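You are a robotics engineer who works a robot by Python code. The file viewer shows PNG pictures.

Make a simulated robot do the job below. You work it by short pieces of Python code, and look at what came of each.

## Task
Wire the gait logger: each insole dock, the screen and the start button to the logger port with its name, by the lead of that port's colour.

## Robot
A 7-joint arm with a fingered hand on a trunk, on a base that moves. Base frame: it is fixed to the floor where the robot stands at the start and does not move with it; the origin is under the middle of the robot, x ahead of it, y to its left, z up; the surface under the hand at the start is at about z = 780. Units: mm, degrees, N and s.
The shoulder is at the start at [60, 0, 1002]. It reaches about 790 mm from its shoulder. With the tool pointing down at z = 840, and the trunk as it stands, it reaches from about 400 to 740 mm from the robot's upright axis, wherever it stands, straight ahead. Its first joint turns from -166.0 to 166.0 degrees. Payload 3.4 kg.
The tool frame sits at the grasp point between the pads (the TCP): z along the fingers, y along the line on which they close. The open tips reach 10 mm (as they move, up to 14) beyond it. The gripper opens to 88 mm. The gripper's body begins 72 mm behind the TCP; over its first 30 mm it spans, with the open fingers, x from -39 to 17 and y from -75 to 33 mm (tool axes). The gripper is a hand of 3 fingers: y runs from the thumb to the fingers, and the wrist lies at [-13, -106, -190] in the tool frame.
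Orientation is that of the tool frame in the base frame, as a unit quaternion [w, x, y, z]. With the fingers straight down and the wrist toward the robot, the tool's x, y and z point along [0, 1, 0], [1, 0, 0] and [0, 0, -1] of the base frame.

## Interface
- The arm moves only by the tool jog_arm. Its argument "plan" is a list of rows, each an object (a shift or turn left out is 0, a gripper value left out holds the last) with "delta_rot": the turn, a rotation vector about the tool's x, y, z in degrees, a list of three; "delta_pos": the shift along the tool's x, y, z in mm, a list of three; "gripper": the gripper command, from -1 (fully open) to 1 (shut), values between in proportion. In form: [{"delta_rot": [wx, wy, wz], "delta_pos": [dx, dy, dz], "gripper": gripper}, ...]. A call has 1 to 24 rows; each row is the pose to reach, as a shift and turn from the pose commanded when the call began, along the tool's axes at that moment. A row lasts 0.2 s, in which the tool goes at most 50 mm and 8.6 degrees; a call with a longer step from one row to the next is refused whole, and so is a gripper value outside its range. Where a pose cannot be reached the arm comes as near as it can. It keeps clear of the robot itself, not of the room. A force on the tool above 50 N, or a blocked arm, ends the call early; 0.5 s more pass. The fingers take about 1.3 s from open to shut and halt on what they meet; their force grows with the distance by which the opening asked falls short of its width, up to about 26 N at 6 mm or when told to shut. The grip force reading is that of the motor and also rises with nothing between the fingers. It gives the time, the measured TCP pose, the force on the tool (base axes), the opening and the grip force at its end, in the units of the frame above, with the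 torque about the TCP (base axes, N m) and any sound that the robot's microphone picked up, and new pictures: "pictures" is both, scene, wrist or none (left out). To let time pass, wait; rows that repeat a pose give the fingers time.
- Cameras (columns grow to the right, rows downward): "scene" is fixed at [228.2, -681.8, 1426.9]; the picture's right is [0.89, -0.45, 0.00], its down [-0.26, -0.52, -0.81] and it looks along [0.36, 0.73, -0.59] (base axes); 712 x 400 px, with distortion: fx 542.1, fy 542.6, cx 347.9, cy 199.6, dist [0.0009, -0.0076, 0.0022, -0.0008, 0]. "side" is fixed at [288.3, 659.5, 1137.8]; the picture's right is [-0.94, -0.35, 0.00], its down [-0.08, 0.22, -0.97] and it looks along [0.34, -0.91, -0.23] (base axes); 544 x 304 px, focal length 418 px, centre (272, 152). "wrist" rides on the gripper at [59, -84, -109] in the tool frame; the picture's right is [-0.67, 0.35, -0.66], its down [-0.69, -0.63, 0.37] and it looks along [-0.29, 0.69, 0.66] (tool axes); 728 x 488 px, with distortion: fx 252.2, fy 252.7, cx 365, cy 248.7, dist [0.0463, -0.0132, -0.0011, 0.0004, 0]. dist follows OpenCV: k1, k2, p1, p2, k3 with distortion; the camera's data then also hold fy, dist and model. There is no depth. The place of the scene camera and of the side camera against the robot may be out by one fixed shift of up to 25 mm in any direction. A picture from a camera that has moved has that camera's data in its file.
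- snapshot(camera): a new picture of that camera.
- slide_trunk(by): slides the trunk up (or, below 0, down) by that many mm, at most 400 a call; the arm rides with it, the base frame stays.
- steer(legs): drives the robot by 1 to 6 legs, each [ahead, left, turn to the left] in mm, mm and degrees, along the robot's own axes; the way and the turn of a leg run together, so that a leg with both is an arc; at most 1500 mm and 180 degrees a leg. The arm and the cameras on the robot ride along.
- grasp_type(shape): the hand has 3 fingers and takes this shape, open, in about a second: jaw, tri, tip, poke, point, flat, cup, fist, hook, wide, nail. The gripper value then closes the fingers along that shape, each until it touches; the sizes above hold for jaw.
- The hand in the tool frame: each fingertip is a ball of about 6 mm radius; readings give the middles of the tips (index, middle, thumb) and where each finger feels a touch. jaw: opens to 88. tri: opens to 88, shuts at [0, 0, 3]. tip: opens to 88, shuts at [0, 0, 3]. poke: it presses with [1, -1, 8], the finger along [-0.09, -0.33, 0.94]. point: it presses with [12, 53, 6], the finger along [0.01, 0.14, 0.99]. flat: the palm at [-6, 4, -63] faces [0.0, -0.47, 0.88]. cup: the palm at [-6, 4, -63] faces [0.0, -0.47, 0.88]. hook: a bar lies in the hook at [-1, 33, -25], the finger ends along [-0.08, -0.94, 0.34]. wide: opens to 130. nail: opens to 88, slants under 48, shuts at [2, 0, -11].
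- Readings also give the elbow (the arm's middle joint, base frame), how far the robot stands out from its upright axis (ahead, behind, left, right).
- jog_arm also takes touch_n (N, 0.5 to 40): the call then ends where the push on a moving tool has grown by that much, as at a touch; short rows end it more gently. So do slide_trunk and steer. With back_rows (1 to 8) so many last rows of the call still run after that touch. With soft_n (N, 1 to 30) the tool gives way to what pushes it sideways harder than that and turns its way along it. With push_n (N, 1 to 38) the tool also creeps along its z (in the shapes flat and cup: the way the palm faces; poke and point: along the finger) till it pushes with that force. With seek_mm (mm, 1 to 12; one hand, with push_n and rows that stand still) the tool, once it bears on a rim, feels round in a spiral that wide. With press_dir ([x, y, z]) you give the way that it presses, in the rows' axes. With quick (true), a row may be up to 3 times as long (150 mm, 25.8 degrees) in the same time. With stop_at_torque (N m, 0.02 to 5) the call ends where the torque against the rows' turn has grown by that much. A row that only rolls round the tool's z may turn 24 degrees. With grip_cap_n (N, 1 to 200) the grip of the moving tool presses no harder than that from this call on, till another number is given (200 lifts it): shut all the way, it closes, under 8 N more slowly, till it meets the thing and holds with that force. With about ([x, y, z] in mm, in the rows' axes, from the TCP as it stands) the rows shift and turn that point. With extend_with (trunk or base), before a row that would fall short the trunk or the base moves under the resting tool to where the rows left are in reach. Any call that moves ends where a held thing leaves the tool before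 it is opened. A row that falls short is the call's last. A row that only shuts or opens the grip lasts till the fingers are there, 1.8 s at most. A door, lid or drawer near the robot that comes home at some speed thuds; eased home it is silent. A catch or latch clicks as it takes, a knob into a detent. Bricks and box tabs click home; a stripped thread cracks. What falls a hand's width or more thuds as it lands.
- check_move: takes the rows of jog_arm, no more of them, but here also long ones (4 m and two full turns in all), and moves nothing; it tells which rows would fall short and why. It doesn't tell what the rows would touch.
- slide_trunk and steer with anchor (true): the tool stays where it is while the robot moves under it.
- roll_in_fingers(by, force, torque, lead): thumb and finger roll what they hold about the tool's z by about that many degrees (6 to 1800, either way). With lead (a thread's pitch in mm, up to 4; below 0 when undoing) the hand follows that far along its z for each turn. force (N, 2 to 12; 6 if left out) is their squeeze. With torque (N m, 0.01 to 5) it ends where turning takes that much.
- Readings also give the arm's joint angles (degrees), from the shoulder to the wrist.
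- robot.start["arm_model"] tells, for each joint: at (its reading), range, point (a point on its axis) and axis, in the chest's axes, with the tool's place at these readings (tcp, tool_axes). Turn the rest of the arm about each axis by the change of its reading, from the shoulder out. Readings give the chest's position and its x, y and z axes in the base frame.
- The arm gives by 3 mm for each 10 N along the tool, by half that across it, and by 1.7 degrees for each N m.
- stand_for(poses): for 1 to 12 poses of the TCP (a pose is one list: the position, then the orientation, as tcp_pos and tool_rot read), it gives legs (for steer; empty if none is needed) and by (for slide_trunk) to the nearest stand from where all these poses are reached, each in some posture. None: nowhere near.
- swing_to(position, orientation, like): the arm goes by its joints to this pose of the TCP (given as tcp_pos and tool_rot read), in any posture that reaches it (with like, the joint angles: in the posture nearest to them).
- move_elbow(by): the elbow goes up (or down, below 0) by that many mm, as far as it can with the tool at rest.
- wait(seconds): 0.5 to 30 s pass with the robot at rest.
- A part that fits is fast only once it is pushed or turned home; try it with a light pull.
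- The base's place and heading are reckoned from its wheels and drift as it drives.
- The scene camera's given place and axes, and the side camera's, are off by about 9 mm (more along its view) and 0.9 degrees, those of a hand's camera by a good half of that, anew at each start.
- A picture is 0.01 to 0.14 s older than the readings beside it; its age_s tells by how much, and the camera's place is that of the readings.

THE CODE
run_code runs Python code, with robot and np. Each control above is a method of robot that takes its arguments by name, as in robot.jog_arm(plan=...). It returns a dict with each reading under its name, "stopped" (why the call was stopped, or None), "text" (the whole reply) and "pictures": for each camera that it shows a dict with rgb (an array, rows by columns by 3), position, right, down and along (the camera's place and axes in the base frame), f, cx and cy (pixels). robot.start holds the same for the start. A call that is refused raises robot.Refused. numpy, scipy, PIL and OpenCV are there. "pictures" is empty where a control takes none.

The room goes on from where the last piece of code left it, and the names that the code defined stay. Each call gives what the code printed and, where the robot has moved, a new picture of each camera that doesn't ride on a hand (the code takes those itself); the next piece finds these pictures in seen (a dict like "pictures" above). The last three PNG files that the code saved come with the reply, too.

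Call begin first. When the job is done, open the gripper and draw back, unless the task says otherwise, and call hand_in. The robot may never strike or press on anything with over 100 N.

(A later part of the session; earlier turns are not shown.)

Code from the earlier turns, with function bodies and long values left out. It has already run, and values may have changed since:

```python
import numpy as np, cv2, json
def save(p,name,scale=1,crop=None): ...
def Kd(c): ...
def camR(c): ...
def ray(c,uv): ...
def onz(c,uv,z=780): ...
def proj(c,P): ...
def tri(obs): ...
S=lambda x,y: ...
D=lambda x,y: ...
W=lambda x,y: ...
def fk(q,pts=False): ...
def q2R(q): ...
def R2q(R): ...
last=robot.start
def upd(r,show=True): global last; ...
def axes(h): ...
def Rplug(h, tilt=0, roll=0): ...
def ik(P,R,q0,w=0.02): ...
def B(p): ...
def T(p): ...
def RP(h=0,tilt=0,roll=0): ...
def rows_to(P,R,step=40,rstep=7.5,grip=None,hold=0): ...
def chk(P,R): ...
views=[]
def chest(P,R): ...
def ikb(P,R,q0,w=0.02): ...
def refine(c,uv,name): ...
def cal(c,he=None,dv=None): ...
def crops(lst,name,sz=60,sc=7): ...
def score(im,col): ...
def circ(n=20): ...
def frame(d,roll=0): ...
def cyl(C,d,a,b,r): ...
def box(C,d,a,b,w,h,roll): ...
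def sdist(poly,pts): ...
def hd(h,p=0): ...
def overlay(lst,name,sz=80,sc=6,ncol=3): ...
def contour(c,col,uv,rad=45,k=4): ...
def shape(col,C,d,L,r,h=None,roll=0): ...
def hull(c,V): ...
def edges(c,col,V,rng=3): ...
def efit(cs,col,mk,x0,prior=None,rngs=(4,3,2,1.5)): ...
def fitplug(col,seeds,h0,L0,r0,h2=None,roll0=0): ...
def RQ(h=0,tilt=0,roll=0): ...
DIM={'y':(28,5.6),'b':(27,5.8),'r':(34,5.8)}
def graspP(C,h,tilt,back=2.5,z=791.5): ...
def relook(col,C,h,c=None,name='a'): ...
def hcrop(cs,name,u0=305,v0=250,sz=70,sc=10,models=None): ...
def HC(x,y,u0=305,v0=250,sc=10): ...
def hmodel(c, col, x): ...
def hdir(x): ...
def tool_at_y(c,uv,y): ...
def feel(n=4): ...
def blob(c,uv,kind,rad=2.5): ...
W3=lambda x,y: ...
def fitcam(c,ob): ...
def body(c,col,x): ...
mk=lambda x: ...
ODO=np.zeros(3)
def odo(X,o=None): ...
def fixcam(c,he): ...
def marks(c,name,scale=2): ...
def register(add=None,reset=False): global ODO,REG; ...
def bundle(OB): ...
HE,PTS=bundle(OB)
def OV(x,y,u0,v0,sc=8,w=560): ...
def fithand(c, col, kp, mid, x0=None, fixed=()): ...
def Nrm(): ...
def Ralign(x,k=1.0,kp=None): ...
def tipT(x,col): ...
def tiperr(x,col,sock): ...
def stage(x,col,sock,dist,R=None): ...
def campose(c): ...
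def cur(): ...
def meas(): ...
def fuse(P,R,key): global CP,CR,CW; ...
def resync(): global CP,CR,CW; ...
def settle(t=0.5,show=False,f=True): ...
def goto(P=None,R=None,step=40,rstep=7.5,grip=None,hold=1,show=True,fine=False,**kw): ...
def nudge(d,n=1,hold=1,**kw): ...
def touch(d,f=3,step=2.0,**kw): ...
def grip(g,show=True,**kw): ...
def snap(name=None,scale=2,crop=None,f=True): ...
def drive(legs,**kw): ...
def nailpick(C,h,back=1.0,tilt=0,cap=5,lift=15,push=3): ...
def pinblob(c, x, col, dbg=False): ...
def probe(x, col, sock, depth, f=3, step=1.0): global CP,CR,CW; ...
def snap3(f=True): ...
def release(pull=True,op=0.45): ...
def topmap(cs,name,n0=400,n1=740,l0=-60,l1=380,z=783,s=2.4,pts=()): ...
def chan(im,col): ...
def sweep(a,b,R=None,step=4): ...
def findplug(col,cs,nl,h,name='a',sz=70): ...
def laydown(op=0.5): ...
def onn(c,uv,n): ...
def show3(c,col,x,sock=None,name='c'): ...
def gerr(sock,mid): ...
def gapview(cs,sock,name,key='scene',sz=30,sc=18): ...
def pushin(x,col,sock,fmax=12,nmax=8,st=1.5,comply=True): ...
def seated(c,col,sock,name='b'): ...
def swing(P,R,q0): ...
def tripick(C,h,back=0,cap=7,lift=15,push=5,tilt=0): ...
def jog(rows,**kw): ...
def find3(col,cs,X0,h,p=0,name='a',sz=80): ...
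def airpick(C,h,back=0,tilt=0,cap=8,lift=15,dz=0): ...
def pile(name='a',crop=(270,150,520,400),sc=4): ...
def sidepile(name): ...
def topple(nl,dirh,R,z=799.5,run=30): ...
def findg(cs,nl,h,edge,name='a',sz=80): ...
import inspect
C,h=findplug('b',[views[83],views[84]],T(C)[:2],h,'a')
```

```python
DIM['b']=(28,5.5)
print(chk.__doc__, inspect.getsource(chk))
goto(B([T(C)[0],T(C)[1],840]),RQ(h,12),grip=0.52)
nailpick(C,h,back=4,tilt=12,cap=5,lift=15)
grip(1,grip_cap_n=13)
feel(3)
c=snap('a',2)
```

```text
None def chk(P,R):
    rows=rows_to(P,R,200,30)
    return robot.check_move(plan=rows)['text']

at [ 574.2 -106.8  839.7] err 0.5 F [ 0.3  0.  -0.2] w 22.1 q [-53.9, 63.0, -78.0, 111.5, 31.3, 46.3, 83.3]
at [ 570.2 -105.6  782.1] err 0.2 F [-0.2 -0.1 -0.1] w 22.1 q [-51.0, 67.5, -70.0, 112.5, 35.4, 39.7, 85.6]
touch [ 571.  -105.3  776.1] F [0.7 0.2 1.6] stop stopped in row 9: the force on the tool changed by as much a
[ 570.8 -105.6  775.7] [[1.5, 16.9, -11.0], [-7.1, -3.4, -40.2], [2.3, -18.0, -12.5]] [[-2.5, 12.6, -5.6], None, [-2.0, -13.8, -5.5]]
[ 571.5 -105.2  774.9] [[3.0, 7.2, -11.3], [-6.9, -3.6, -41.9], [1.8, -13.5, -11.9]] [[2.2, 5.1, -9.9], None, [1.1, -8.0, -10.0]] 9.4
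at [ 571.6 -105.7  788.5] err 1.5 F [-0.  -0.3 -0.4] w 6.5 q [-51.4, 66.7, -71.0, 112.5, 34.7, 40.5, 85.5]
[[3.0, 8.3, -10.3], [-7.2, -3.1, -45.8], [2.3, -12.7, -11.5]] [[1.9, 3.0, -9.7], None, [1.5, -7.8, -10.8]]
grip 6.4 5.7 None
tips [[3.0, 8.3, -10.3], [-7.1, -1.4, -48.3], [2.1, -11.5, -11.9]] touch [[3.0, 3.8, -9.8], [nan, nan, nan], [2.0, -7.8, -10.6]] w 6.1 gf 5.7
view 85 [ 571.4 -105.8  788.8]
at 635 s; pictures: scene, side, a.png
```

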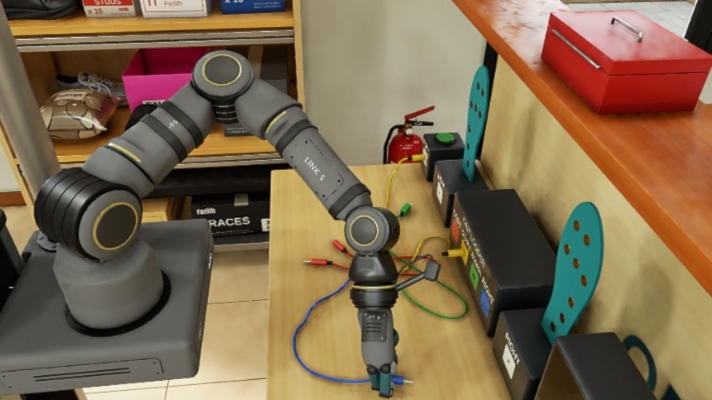

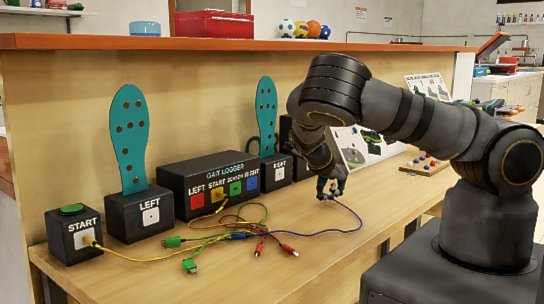

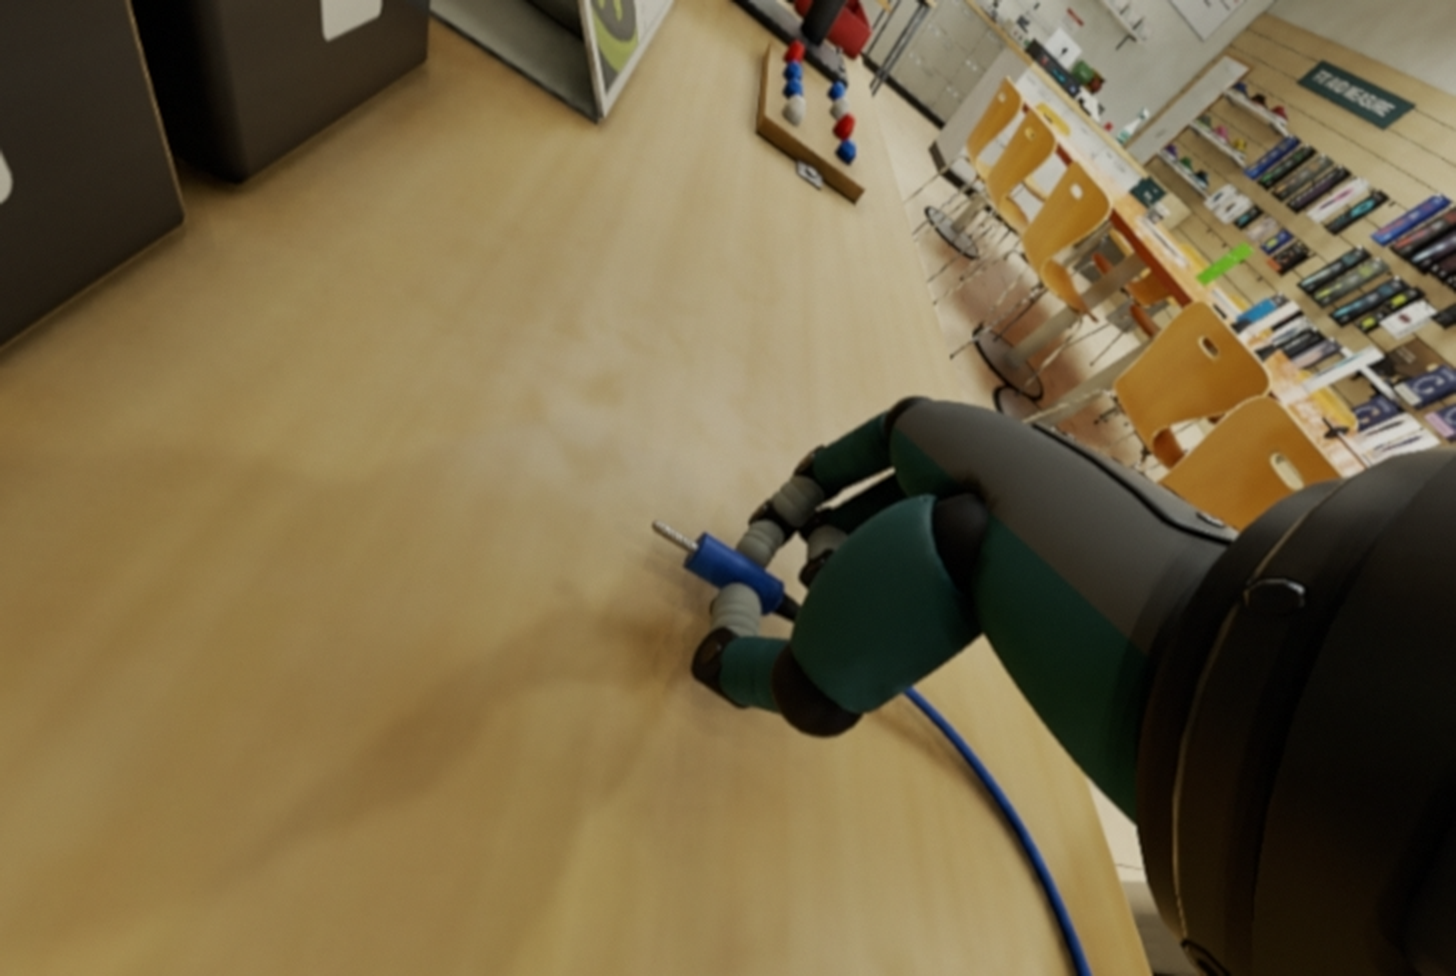

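```python
r=goto(B([550,-130,920]),RQ(-40,12),step=25)
pile('a',(250,150,520,400),4)
r=goto(B([540,-190,940]),RQ(-45,12),step=10,touch_n=2)
pile('b',(250,150,520,400),4)
print(last['fingertips'],last.get('touch'))
```

```text
at [ 549.5 -129.8  919.4] err 0.9 F [-0.3 -0.2 -0.2] w 6.1 q [-50.6, 61.5, -88.7, 103.6, 25.1, 67.8, 93.5]
at [ 540.3 -190.2  940.7] err 0.8 F [-0.5 -0.2  0.1] w 6.3 q [-38.9, 59.8, -88.6, 97.3, 23.6, 69.4, 90.9]
[[3.1, 7.7, -9.6], [-7.4, -0.7, -49.8], [2.7, -12.1, -11.5]] [[2.4, 4.2, -10.0], None, [3.0, -8.2, -10.1]]
at 641 s; pictures: scene, side, a.png, b.png
```

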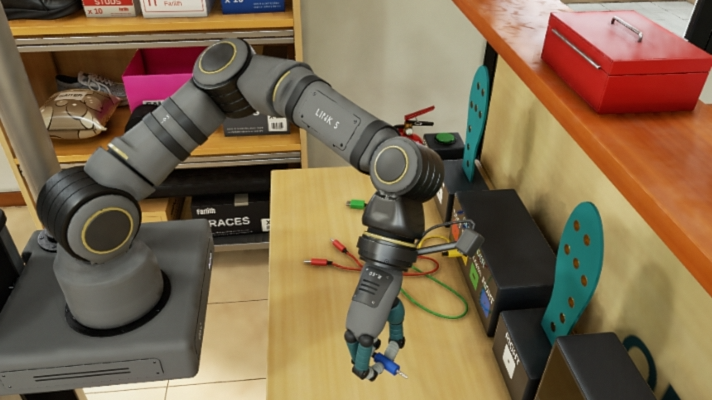

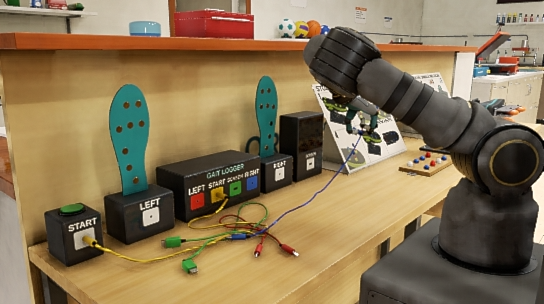

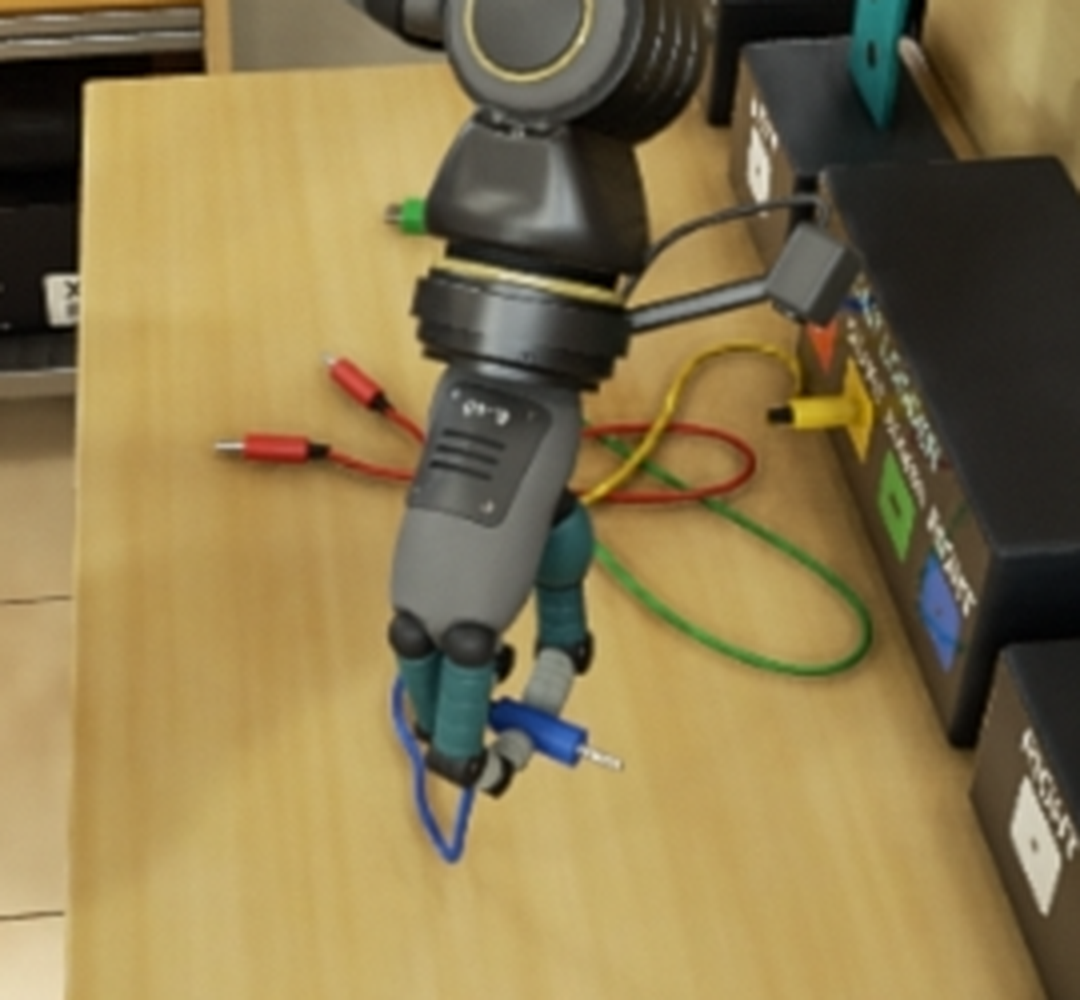

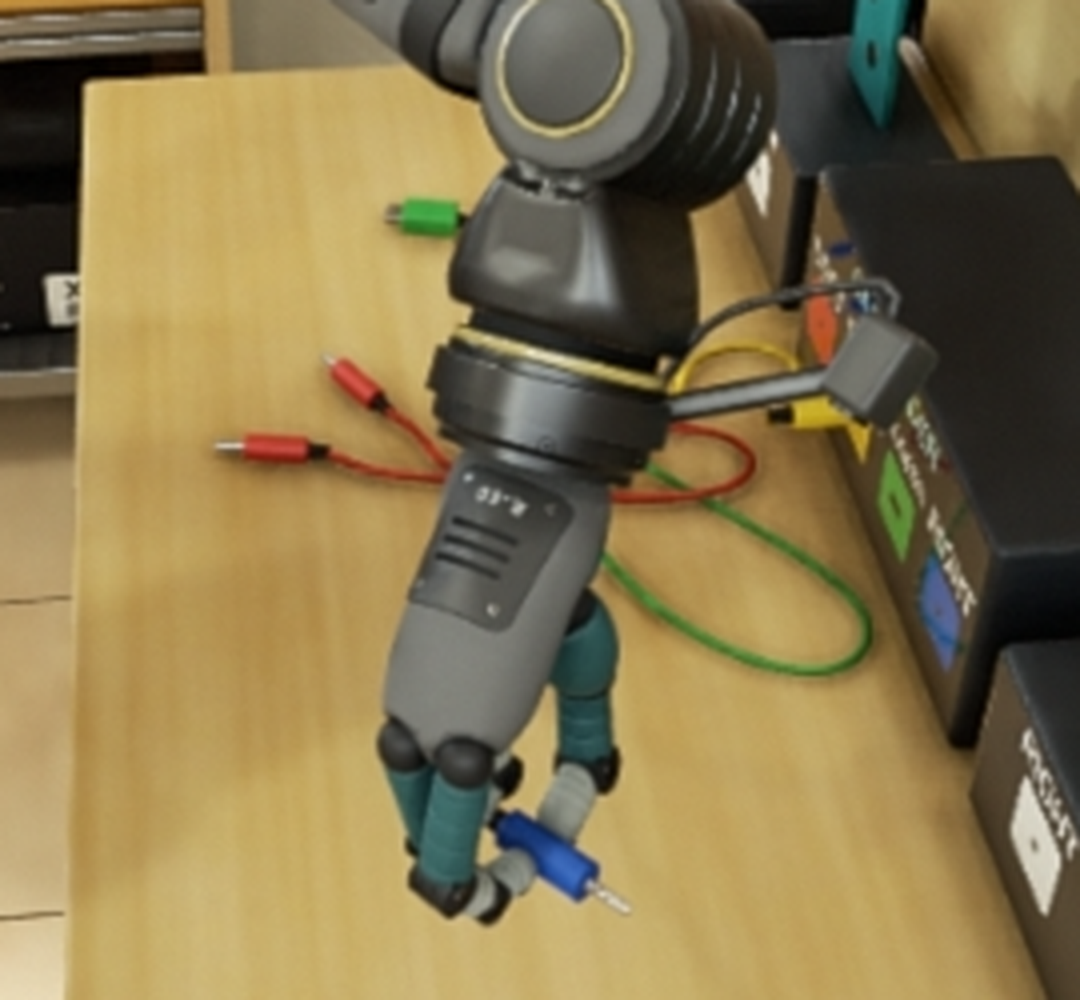

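```python
print(chk(B([520,-130,1080]),RQ(-45,12)))
r=goto(B([530,-120,1030]),RQ(-45,12),step=12,touch_n=2)
sidepile('a')
r=goto(B([520,-130,1080]),RQ(-45,12),step=8,touch_n=2)
sidepile('b')
print(last['fingertips'],last.get('touch'))
```

```text
every row is in reach
fingertips at the last pose, as now bent (base frame): [[434.0, -310.0, 1091.0], [434.0, -291.0, 1127.0], [451.0, -302.0, 1093.0]]
at [ 529.8 -120.  1029.9] err 0.2 F [-0.   0.3 -0.3] w 6.1 q [-52.5, 55.8, -101.5, 94.4, 18.4, 84.5, 91.0]
at [ 519.8 -129.4 1080.1] err 0.7 F [-0.  -0.   0.1] w 6.1 q [-50.5, 51.7, -105.2, 87.8, 14.8, 89.8, 87.5]
[[3.1, 7.7, -9.6], [-7.4, -0.7, -49.8], [2.7, -11.9, -12.4]] [[3.8, 4.5, -10.5], None, [1.9, -8.5, -11.8]]
at 649 s; pictures: scene, side, a.png, b.png
```

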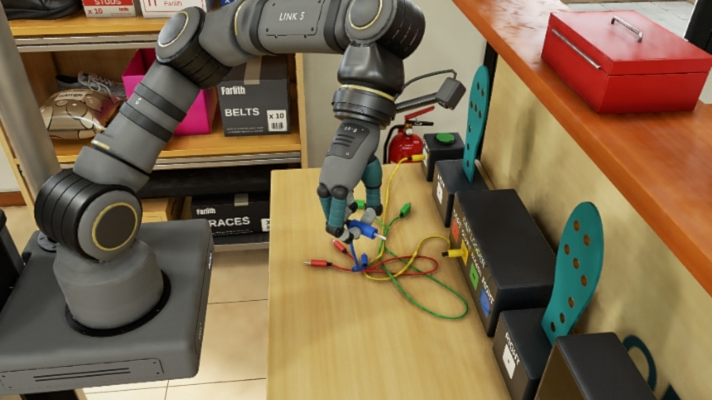

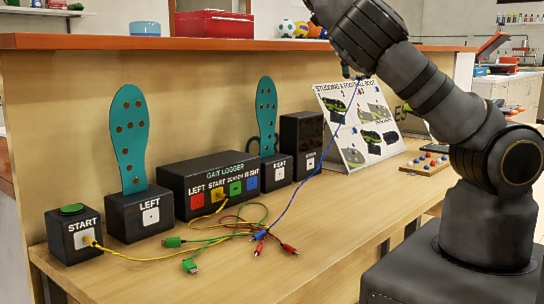

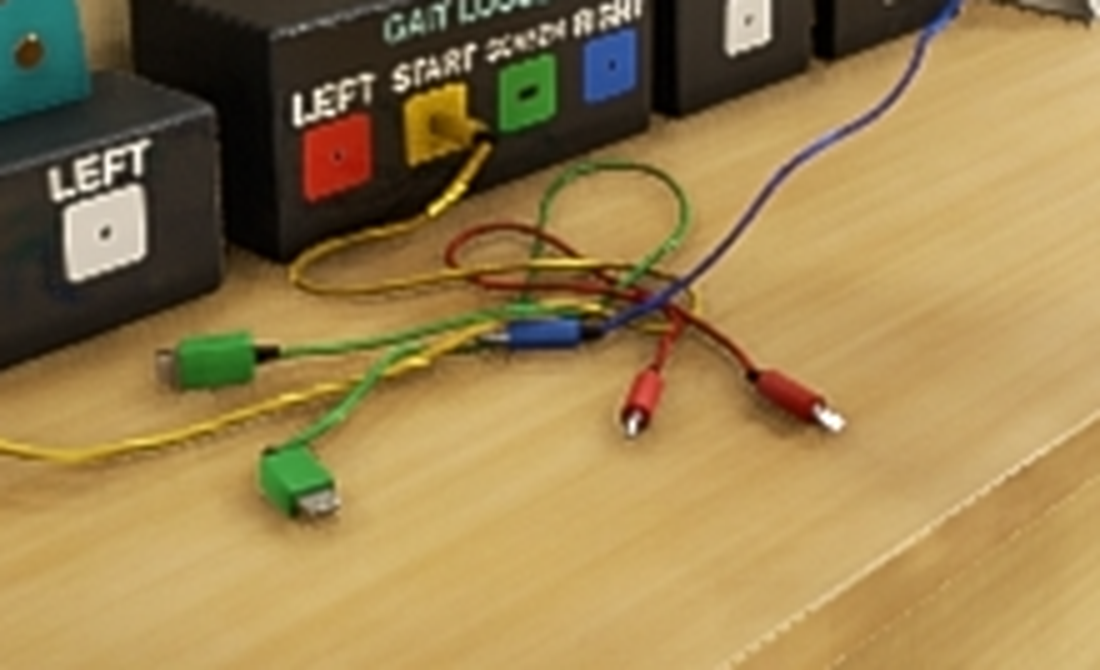

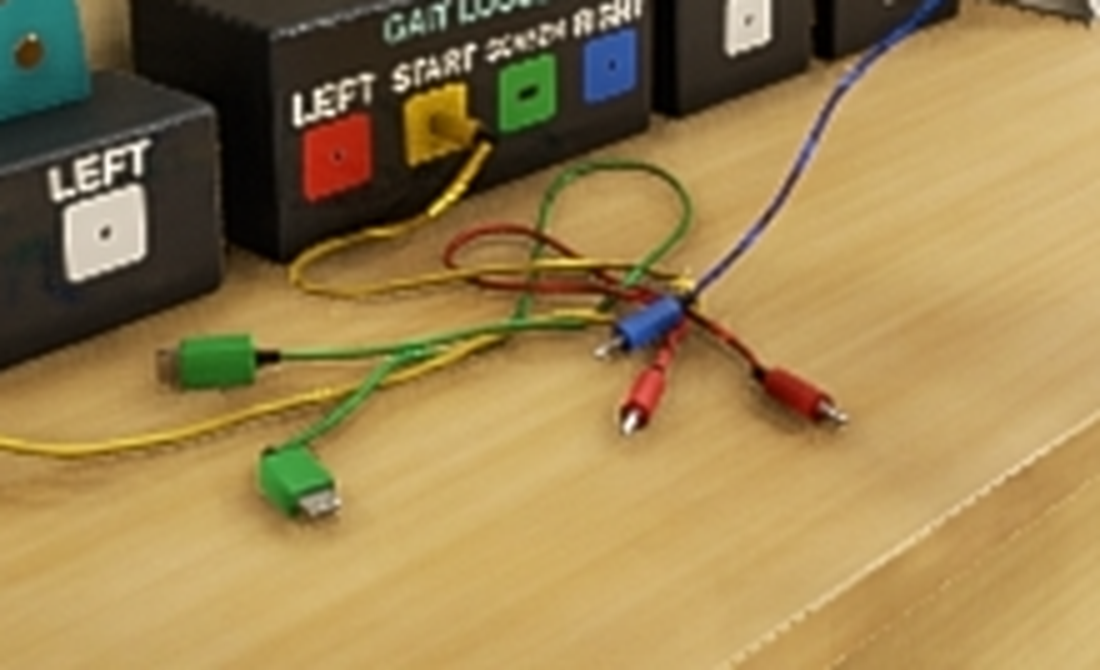

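```python
print(chk(B([520,-220,1130]),RQ(-45,12)))
r=goto(B([520,-170,1120]),RQ(-45,12),step=8,touch_n=2)
sidepile('a')
r=goto(B([520,-230,1130]),RQ(-45,12),step=8,touch_n=2)
sidepile('b')
print(last['fingertips'],last.get('touch'))
```

```text
every row is in reach
fingertips at the last pose, as now bent (base frame): [[403.0, -395.0, 1141.0], [403.0, -376.0, 1177.0], [419.0, -386.0, 1142.0]]
at [ 520.5 -170.2 1120.1] err 0.5 F [ 0.2  0.2 -0.1] w 6.1 q [-38.9, 47.2, -102.4, 76.4, 13.1, 92.7, 83.1]
at [ 520.7 -230.3 1129.7] err 0.8 F [ 0.   0.1 -0.3] w 6.7 q [-23.5, 45.5, -95.4, 66.9, 14.2, 91.8, 79.3]
[[3.1, 7.7, -9.6], [-7.4, -0.7, -49.8], [2.8, -11.9, -12.3]] [[2.9, 3.8, -10.3], None, [2.7, -7.9, -12.0]]
at 657 s; pictures: scene, side, a.png, b.png
```

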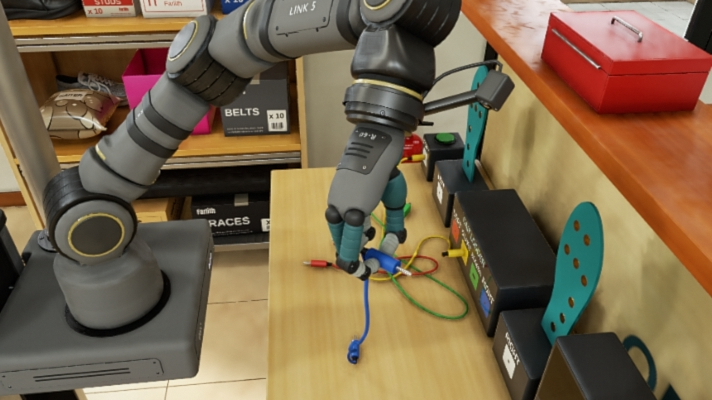

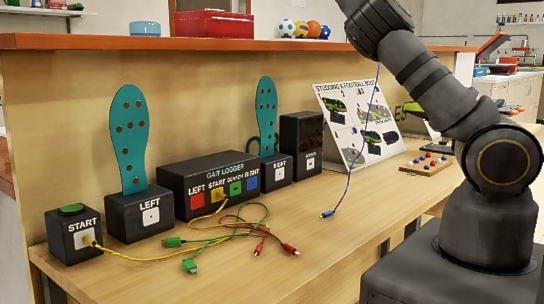

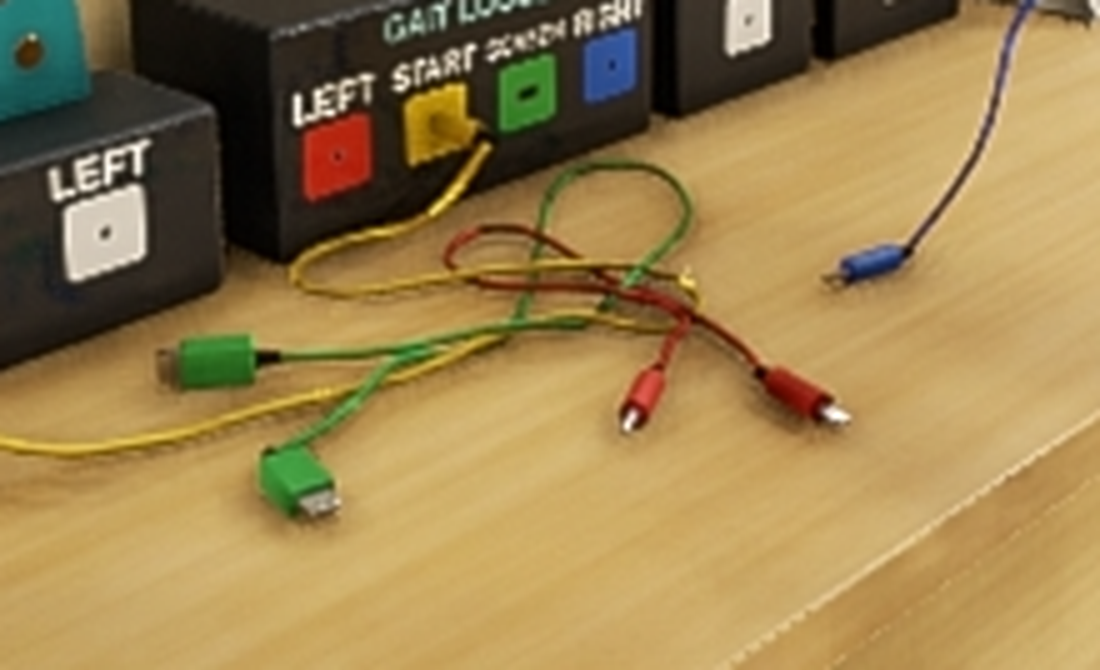

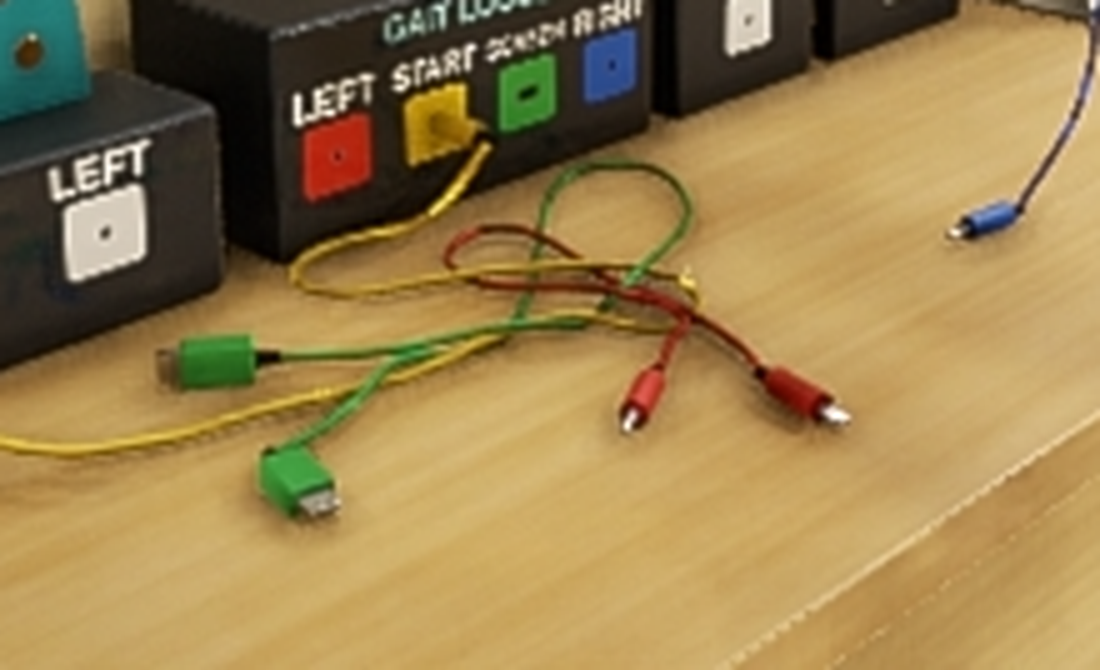

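```python
r=goto(B([540,-300,980]),RQ(-25,12),step=25)
r=goto(B([590,-280,870]),RQ(0,12),step=25)
r=goto(B([640,-170,840]),RQ(0,12),step=25)
r=goto(B([665,-112,815]),RQ(0,12),step=20)
tp,ts=feel(4);c=snap3()
mid=(ts[0]+ts[2])/2;print(mid)
x=np.array([mid[0]+18*np.cos(np.radians(12)),mid[1],mid[2]+0,0,0])
show3(c,'b',x,'RIGHT','c');save(c,'a',2)
```

```text
at [ 539.3 -300.9  980.1] err 1.2 F [ 0.  -0.1 -0.4] w 4.9 q [-20.0, 47.8, -81.9, 90.5, 21.1, 53.9, 64.5]
at [ 589.2 -280.   870. ] err 0.8 F [-0.2 -0.2 -0.1] w 6.5 q [-14.4, 45.1, -61.2, 101.0, 26.6, 25.2, 45.7]
at [ 639.5 -170.2  839.9] err 0.5 F [ 0.2 -0.2 -0. ] w 6.5 q [-32.9, 54.5, -65.4, 100.9, 27.1, 30.7, 63.2]
at [ 664.4 -112.1  814.8] err 0.7 F [-0.2 -0.1 -0.4] w 6.5 q [-38.8, 61.2, -64.5, 97.0, 27.9, 34.5, 71.9]
tips [[3.2, 6.4, -9.9], [-7.1, -0.6, -50.1], [1.4, -12.1, -12.1]] touch [[2.7, 4.1, -10.2], [nan, nan, nan], [1.6, -7.8, -11.7]] w 6.4 gf 6.0
view 86 [ 664.  -112.3  814.5]
[  2.1  -1.9 -10.9]
at 669 s; pictures: scene, side, c.png, a.png
```

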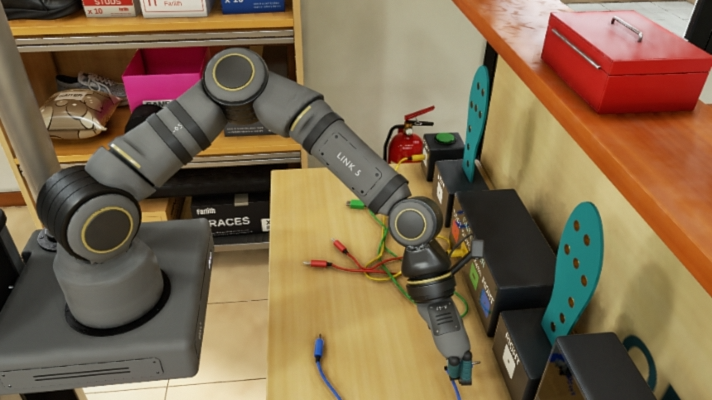

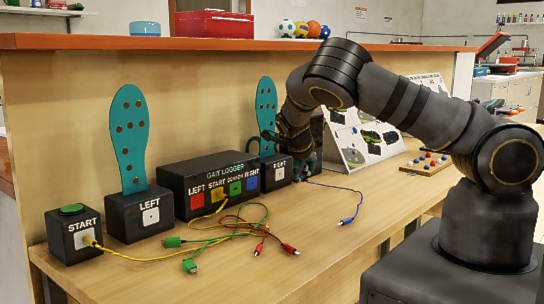

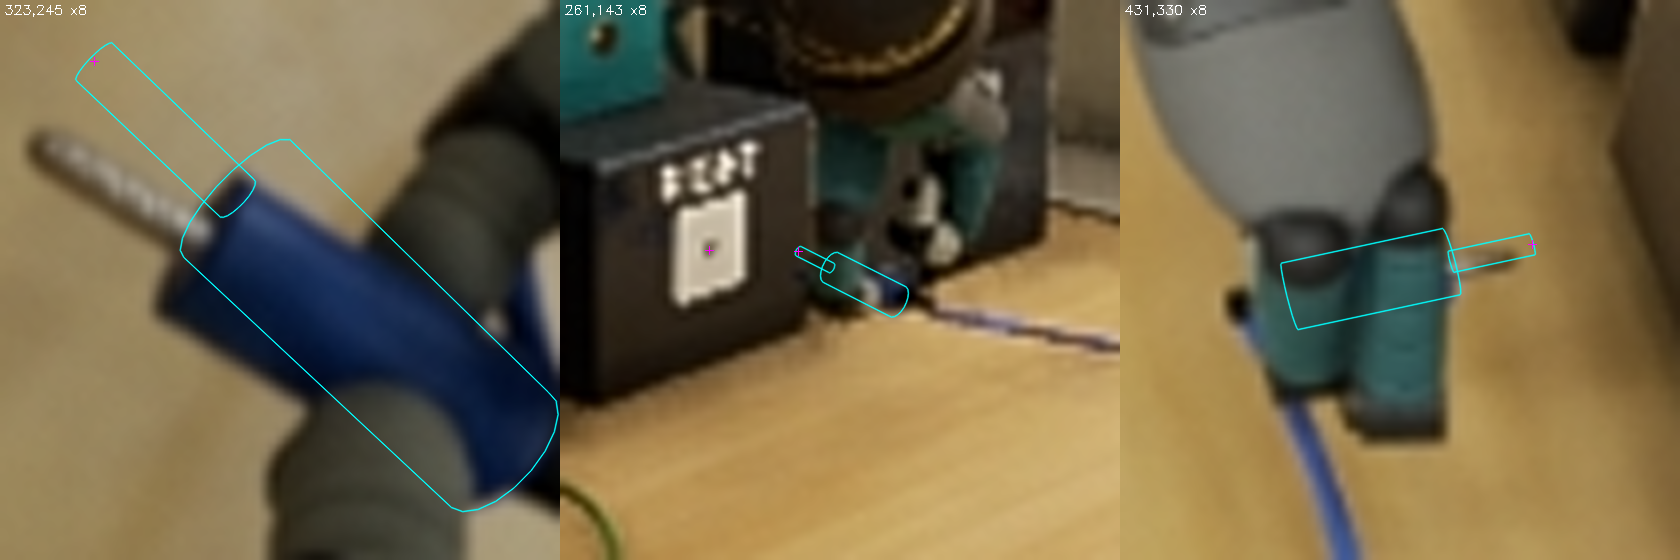

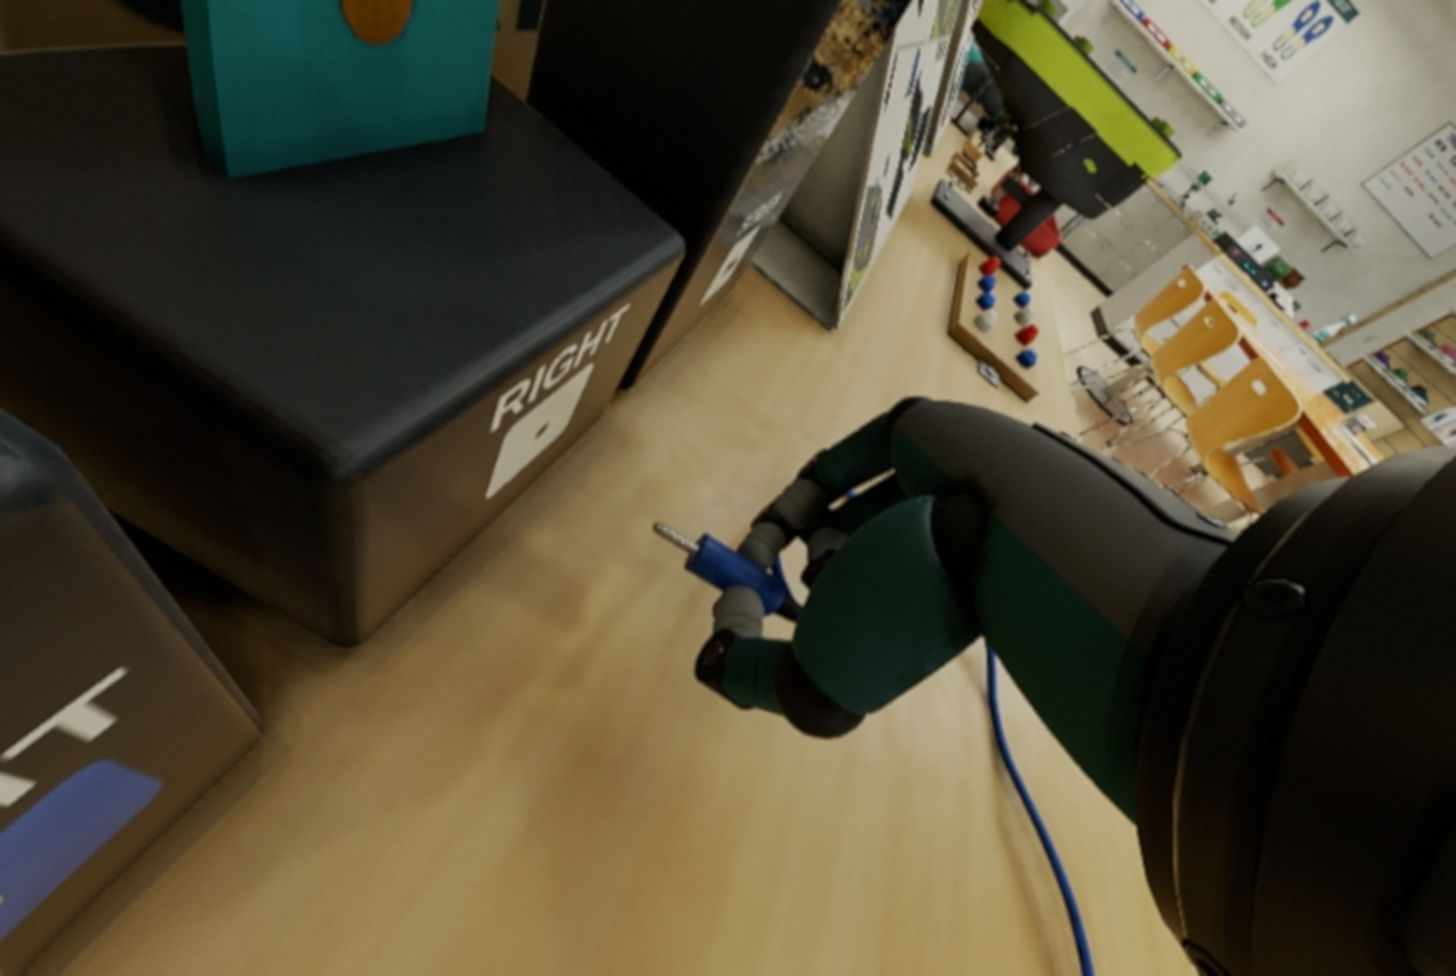

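```python
print(proj(cal(c),PTS['RIGHT'])*2+.5)
register((86,dict(RIGHT=(541,431))))
x=fithand(c,'b',[(14,OV(36,143,323,245),.4),(0,OV(200,245,323,245),.5)],mid,[20,-2,-7,0,12],fixed=[('scene',14,OV(394,266,431,330))])
show3(c,'b',x,'RIGHT','c')
overlay([(cal(views[i]),[PTS['RIGHT']],PTS['RIGHT']) for i in (83,84,86)],'b',35,16)
tiperr(x,'b','RIGHT')
```

```text
[[541.5 433.6]]
ODO [0.28, 2.85, 0.43] res [1.2, 1.2, 1.1, 0.4, 0.9, -0.4, 1.1, -0.7, 0.6, -0.2, -0.7, 0.1, -0.3, 0.1, 0.0, -0.4, -0.2, 1.2]
pose [18.2 -3.  -6.2 -3.8 14.8] tip [31.7 -3.9 -2.6] res [-0.6 -0.   1.1 -0.1  0.8 -0.  -0.3  0.7 -0.6  1.5]
tip-hole [-39.1   2.4  -1. ] axis yaw,pitch [ 3.8 -3. ]
at 669 s; pictures: c.png, b.png
```

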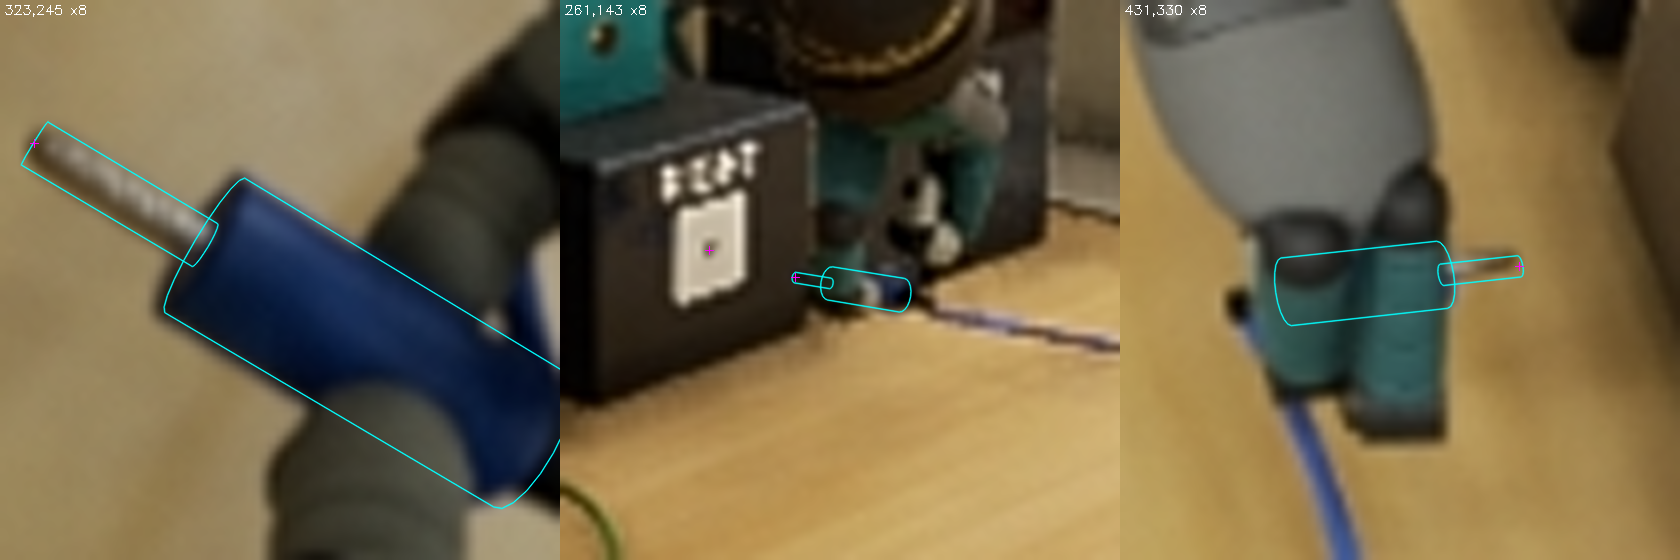

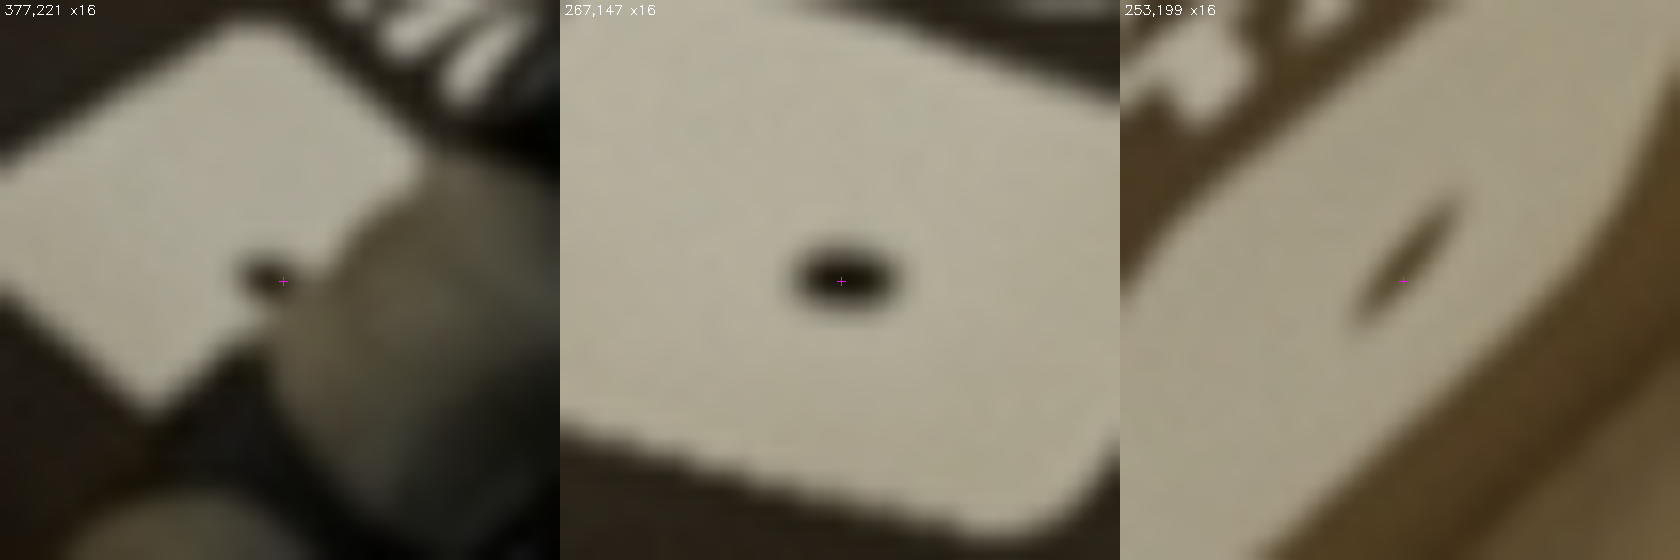

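```python
stage(x,'b','RIGHT',18,Ralign(x,0.7,0.8))
tp,ts=feel(3);c=snap3();tiperr(x,'b','RIGHT')
ctr=PTS['RIGHT']-Nrm()*15
overlay([(cc,hmodel(c,'b',x)+[PTS['RIGHT']],ctr) for cc in(cal(c),c['side'],c['scene'])],'c',70,8)
show3(c,'b',x,'RIGHT','b')
```

```text
tip-hole [-17.3   0.1   0.3] axis yaw,pitch [ 1.2 -2.9]
tips [[3.0, 8.0, -10.4], [-7.1, -0.6, -50.1], [1.9, -11.7, -12.1]] touch [[2.9, 3.8, -10.4], [nan, nan, nan], [1.9, -7.8, -12.1]] w 6.2 gf 6.1
view 87 [ 685.8 -113.1  815.6]
tip-hole [-17.2   0.2   0.1] axis yaw,pitch [ 1.2 -2.9]
at 675 s; pictures: scene, side, c.png, b.png
```

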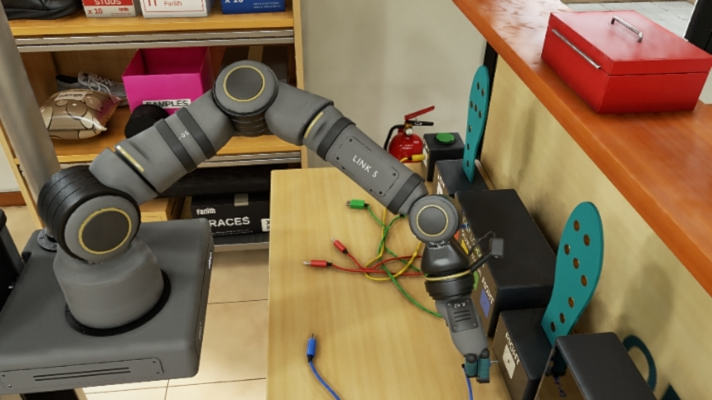

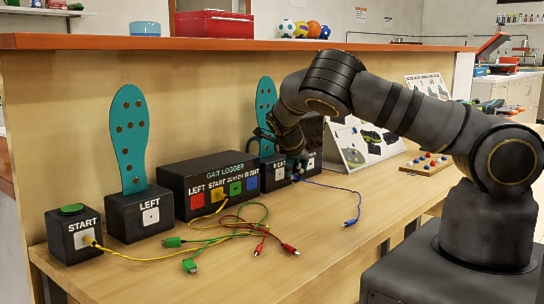

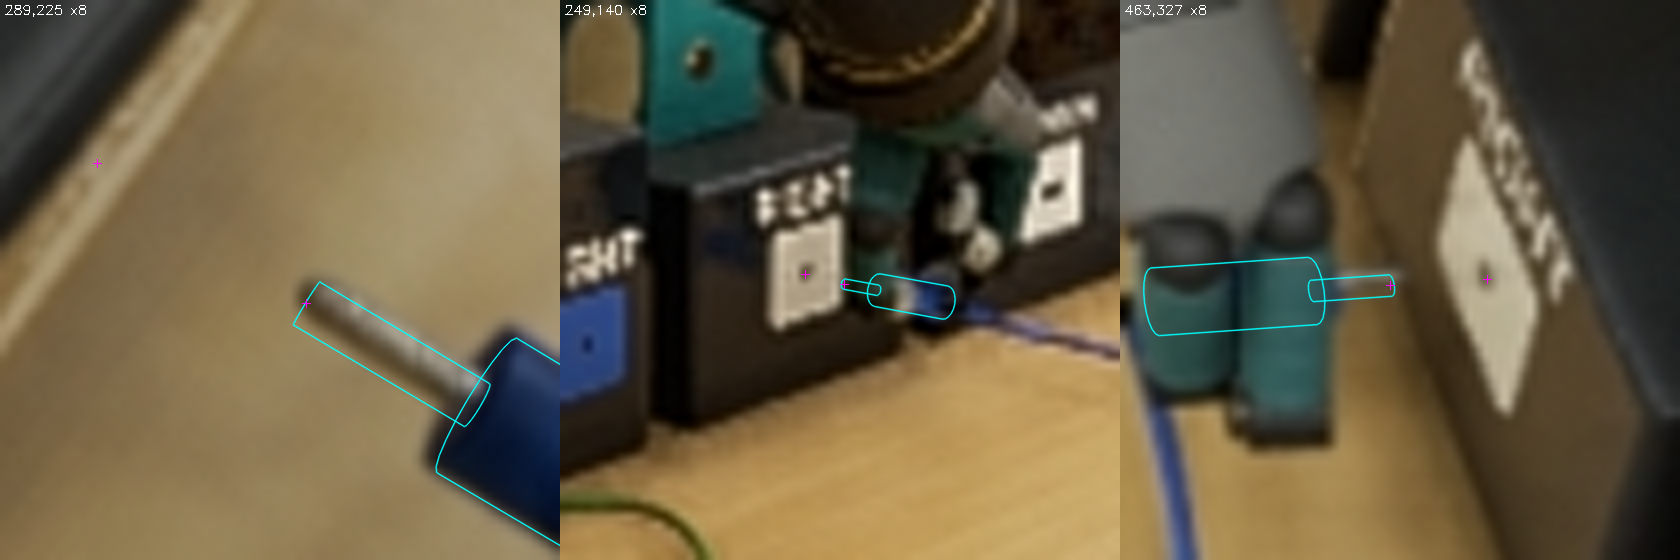

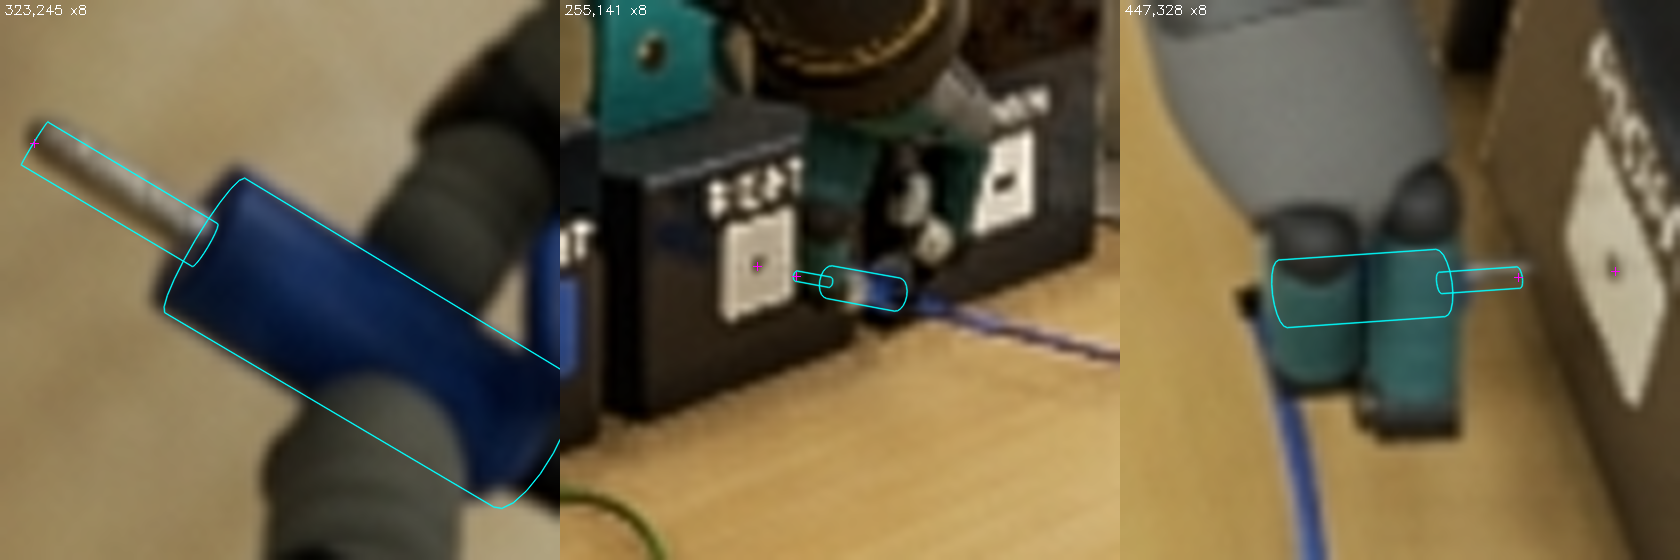

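```python
x=fithand(c,'b',[(14,OV(34,134,323,245),.4),(0,OV(195,236,323,245),.5)],(ts[0]+ts[2])/2,x,fixed=[('scene',14,OV(402,272,447,328))])
stage(x,'b','RIGHT',6,Ralign(x,0.7,0.95))
c=snap3();tiperr(x,'b','RIGHT')
overlay([(cc,hmodel(c,'b',x)+[PTS['RIGHT']],PTS['RIGHT']-Nrm()*8) for cc in(cal(c),c['side'],c['scene'])],'b',70,8)
r=probe(x,'b','RIGHT',8)
c=snap3(False)
overlay([(cc,hmodel(c,'b',x)+[PTS['RIGHT']],PTS['RIGHT']-Nrm()*8) for cc in(cal(c),c['side'],c['scene'])],'c',70,8)
```

```text
pose [18.9 -3.2 -6.7 -3.9 13.6] tip [32.5 -4.1 -3.5] res [-1.  -0.4  1.4  0.2  0.1  0.  -0.2  0.7 -0.6  1.4]
tip-hole [-5.7  0.  -0.1] axis yaw,pitch [ 1.2 -0.7]
view 88 [ 696.7 -113.3  814. ]
tip-hole [-5.7  0.1  0. ] axis yaw,pitch [ 1.2 -0.8]
touch [ 706.3 -110.5  812.7] F [-0.   0.4 -0.7] stop stopped in row 12: the force on the tool changed by as much 
tip depth [ 3.7  2.8 -1.5] F [-0.4 -0.4  0.1] [[3.4, 6.9, -9.9], [-7.1, -0.6, -50.1], [2.7, -12.0, -11.6]] [[3.1, 3.9, -11.6], None, [1.9, -8.4, -12.0]] 6.2
view 89 [ 705.8 -110.9  812.5]
at 681 s; pictures: scene, side, b.png, c.png
```

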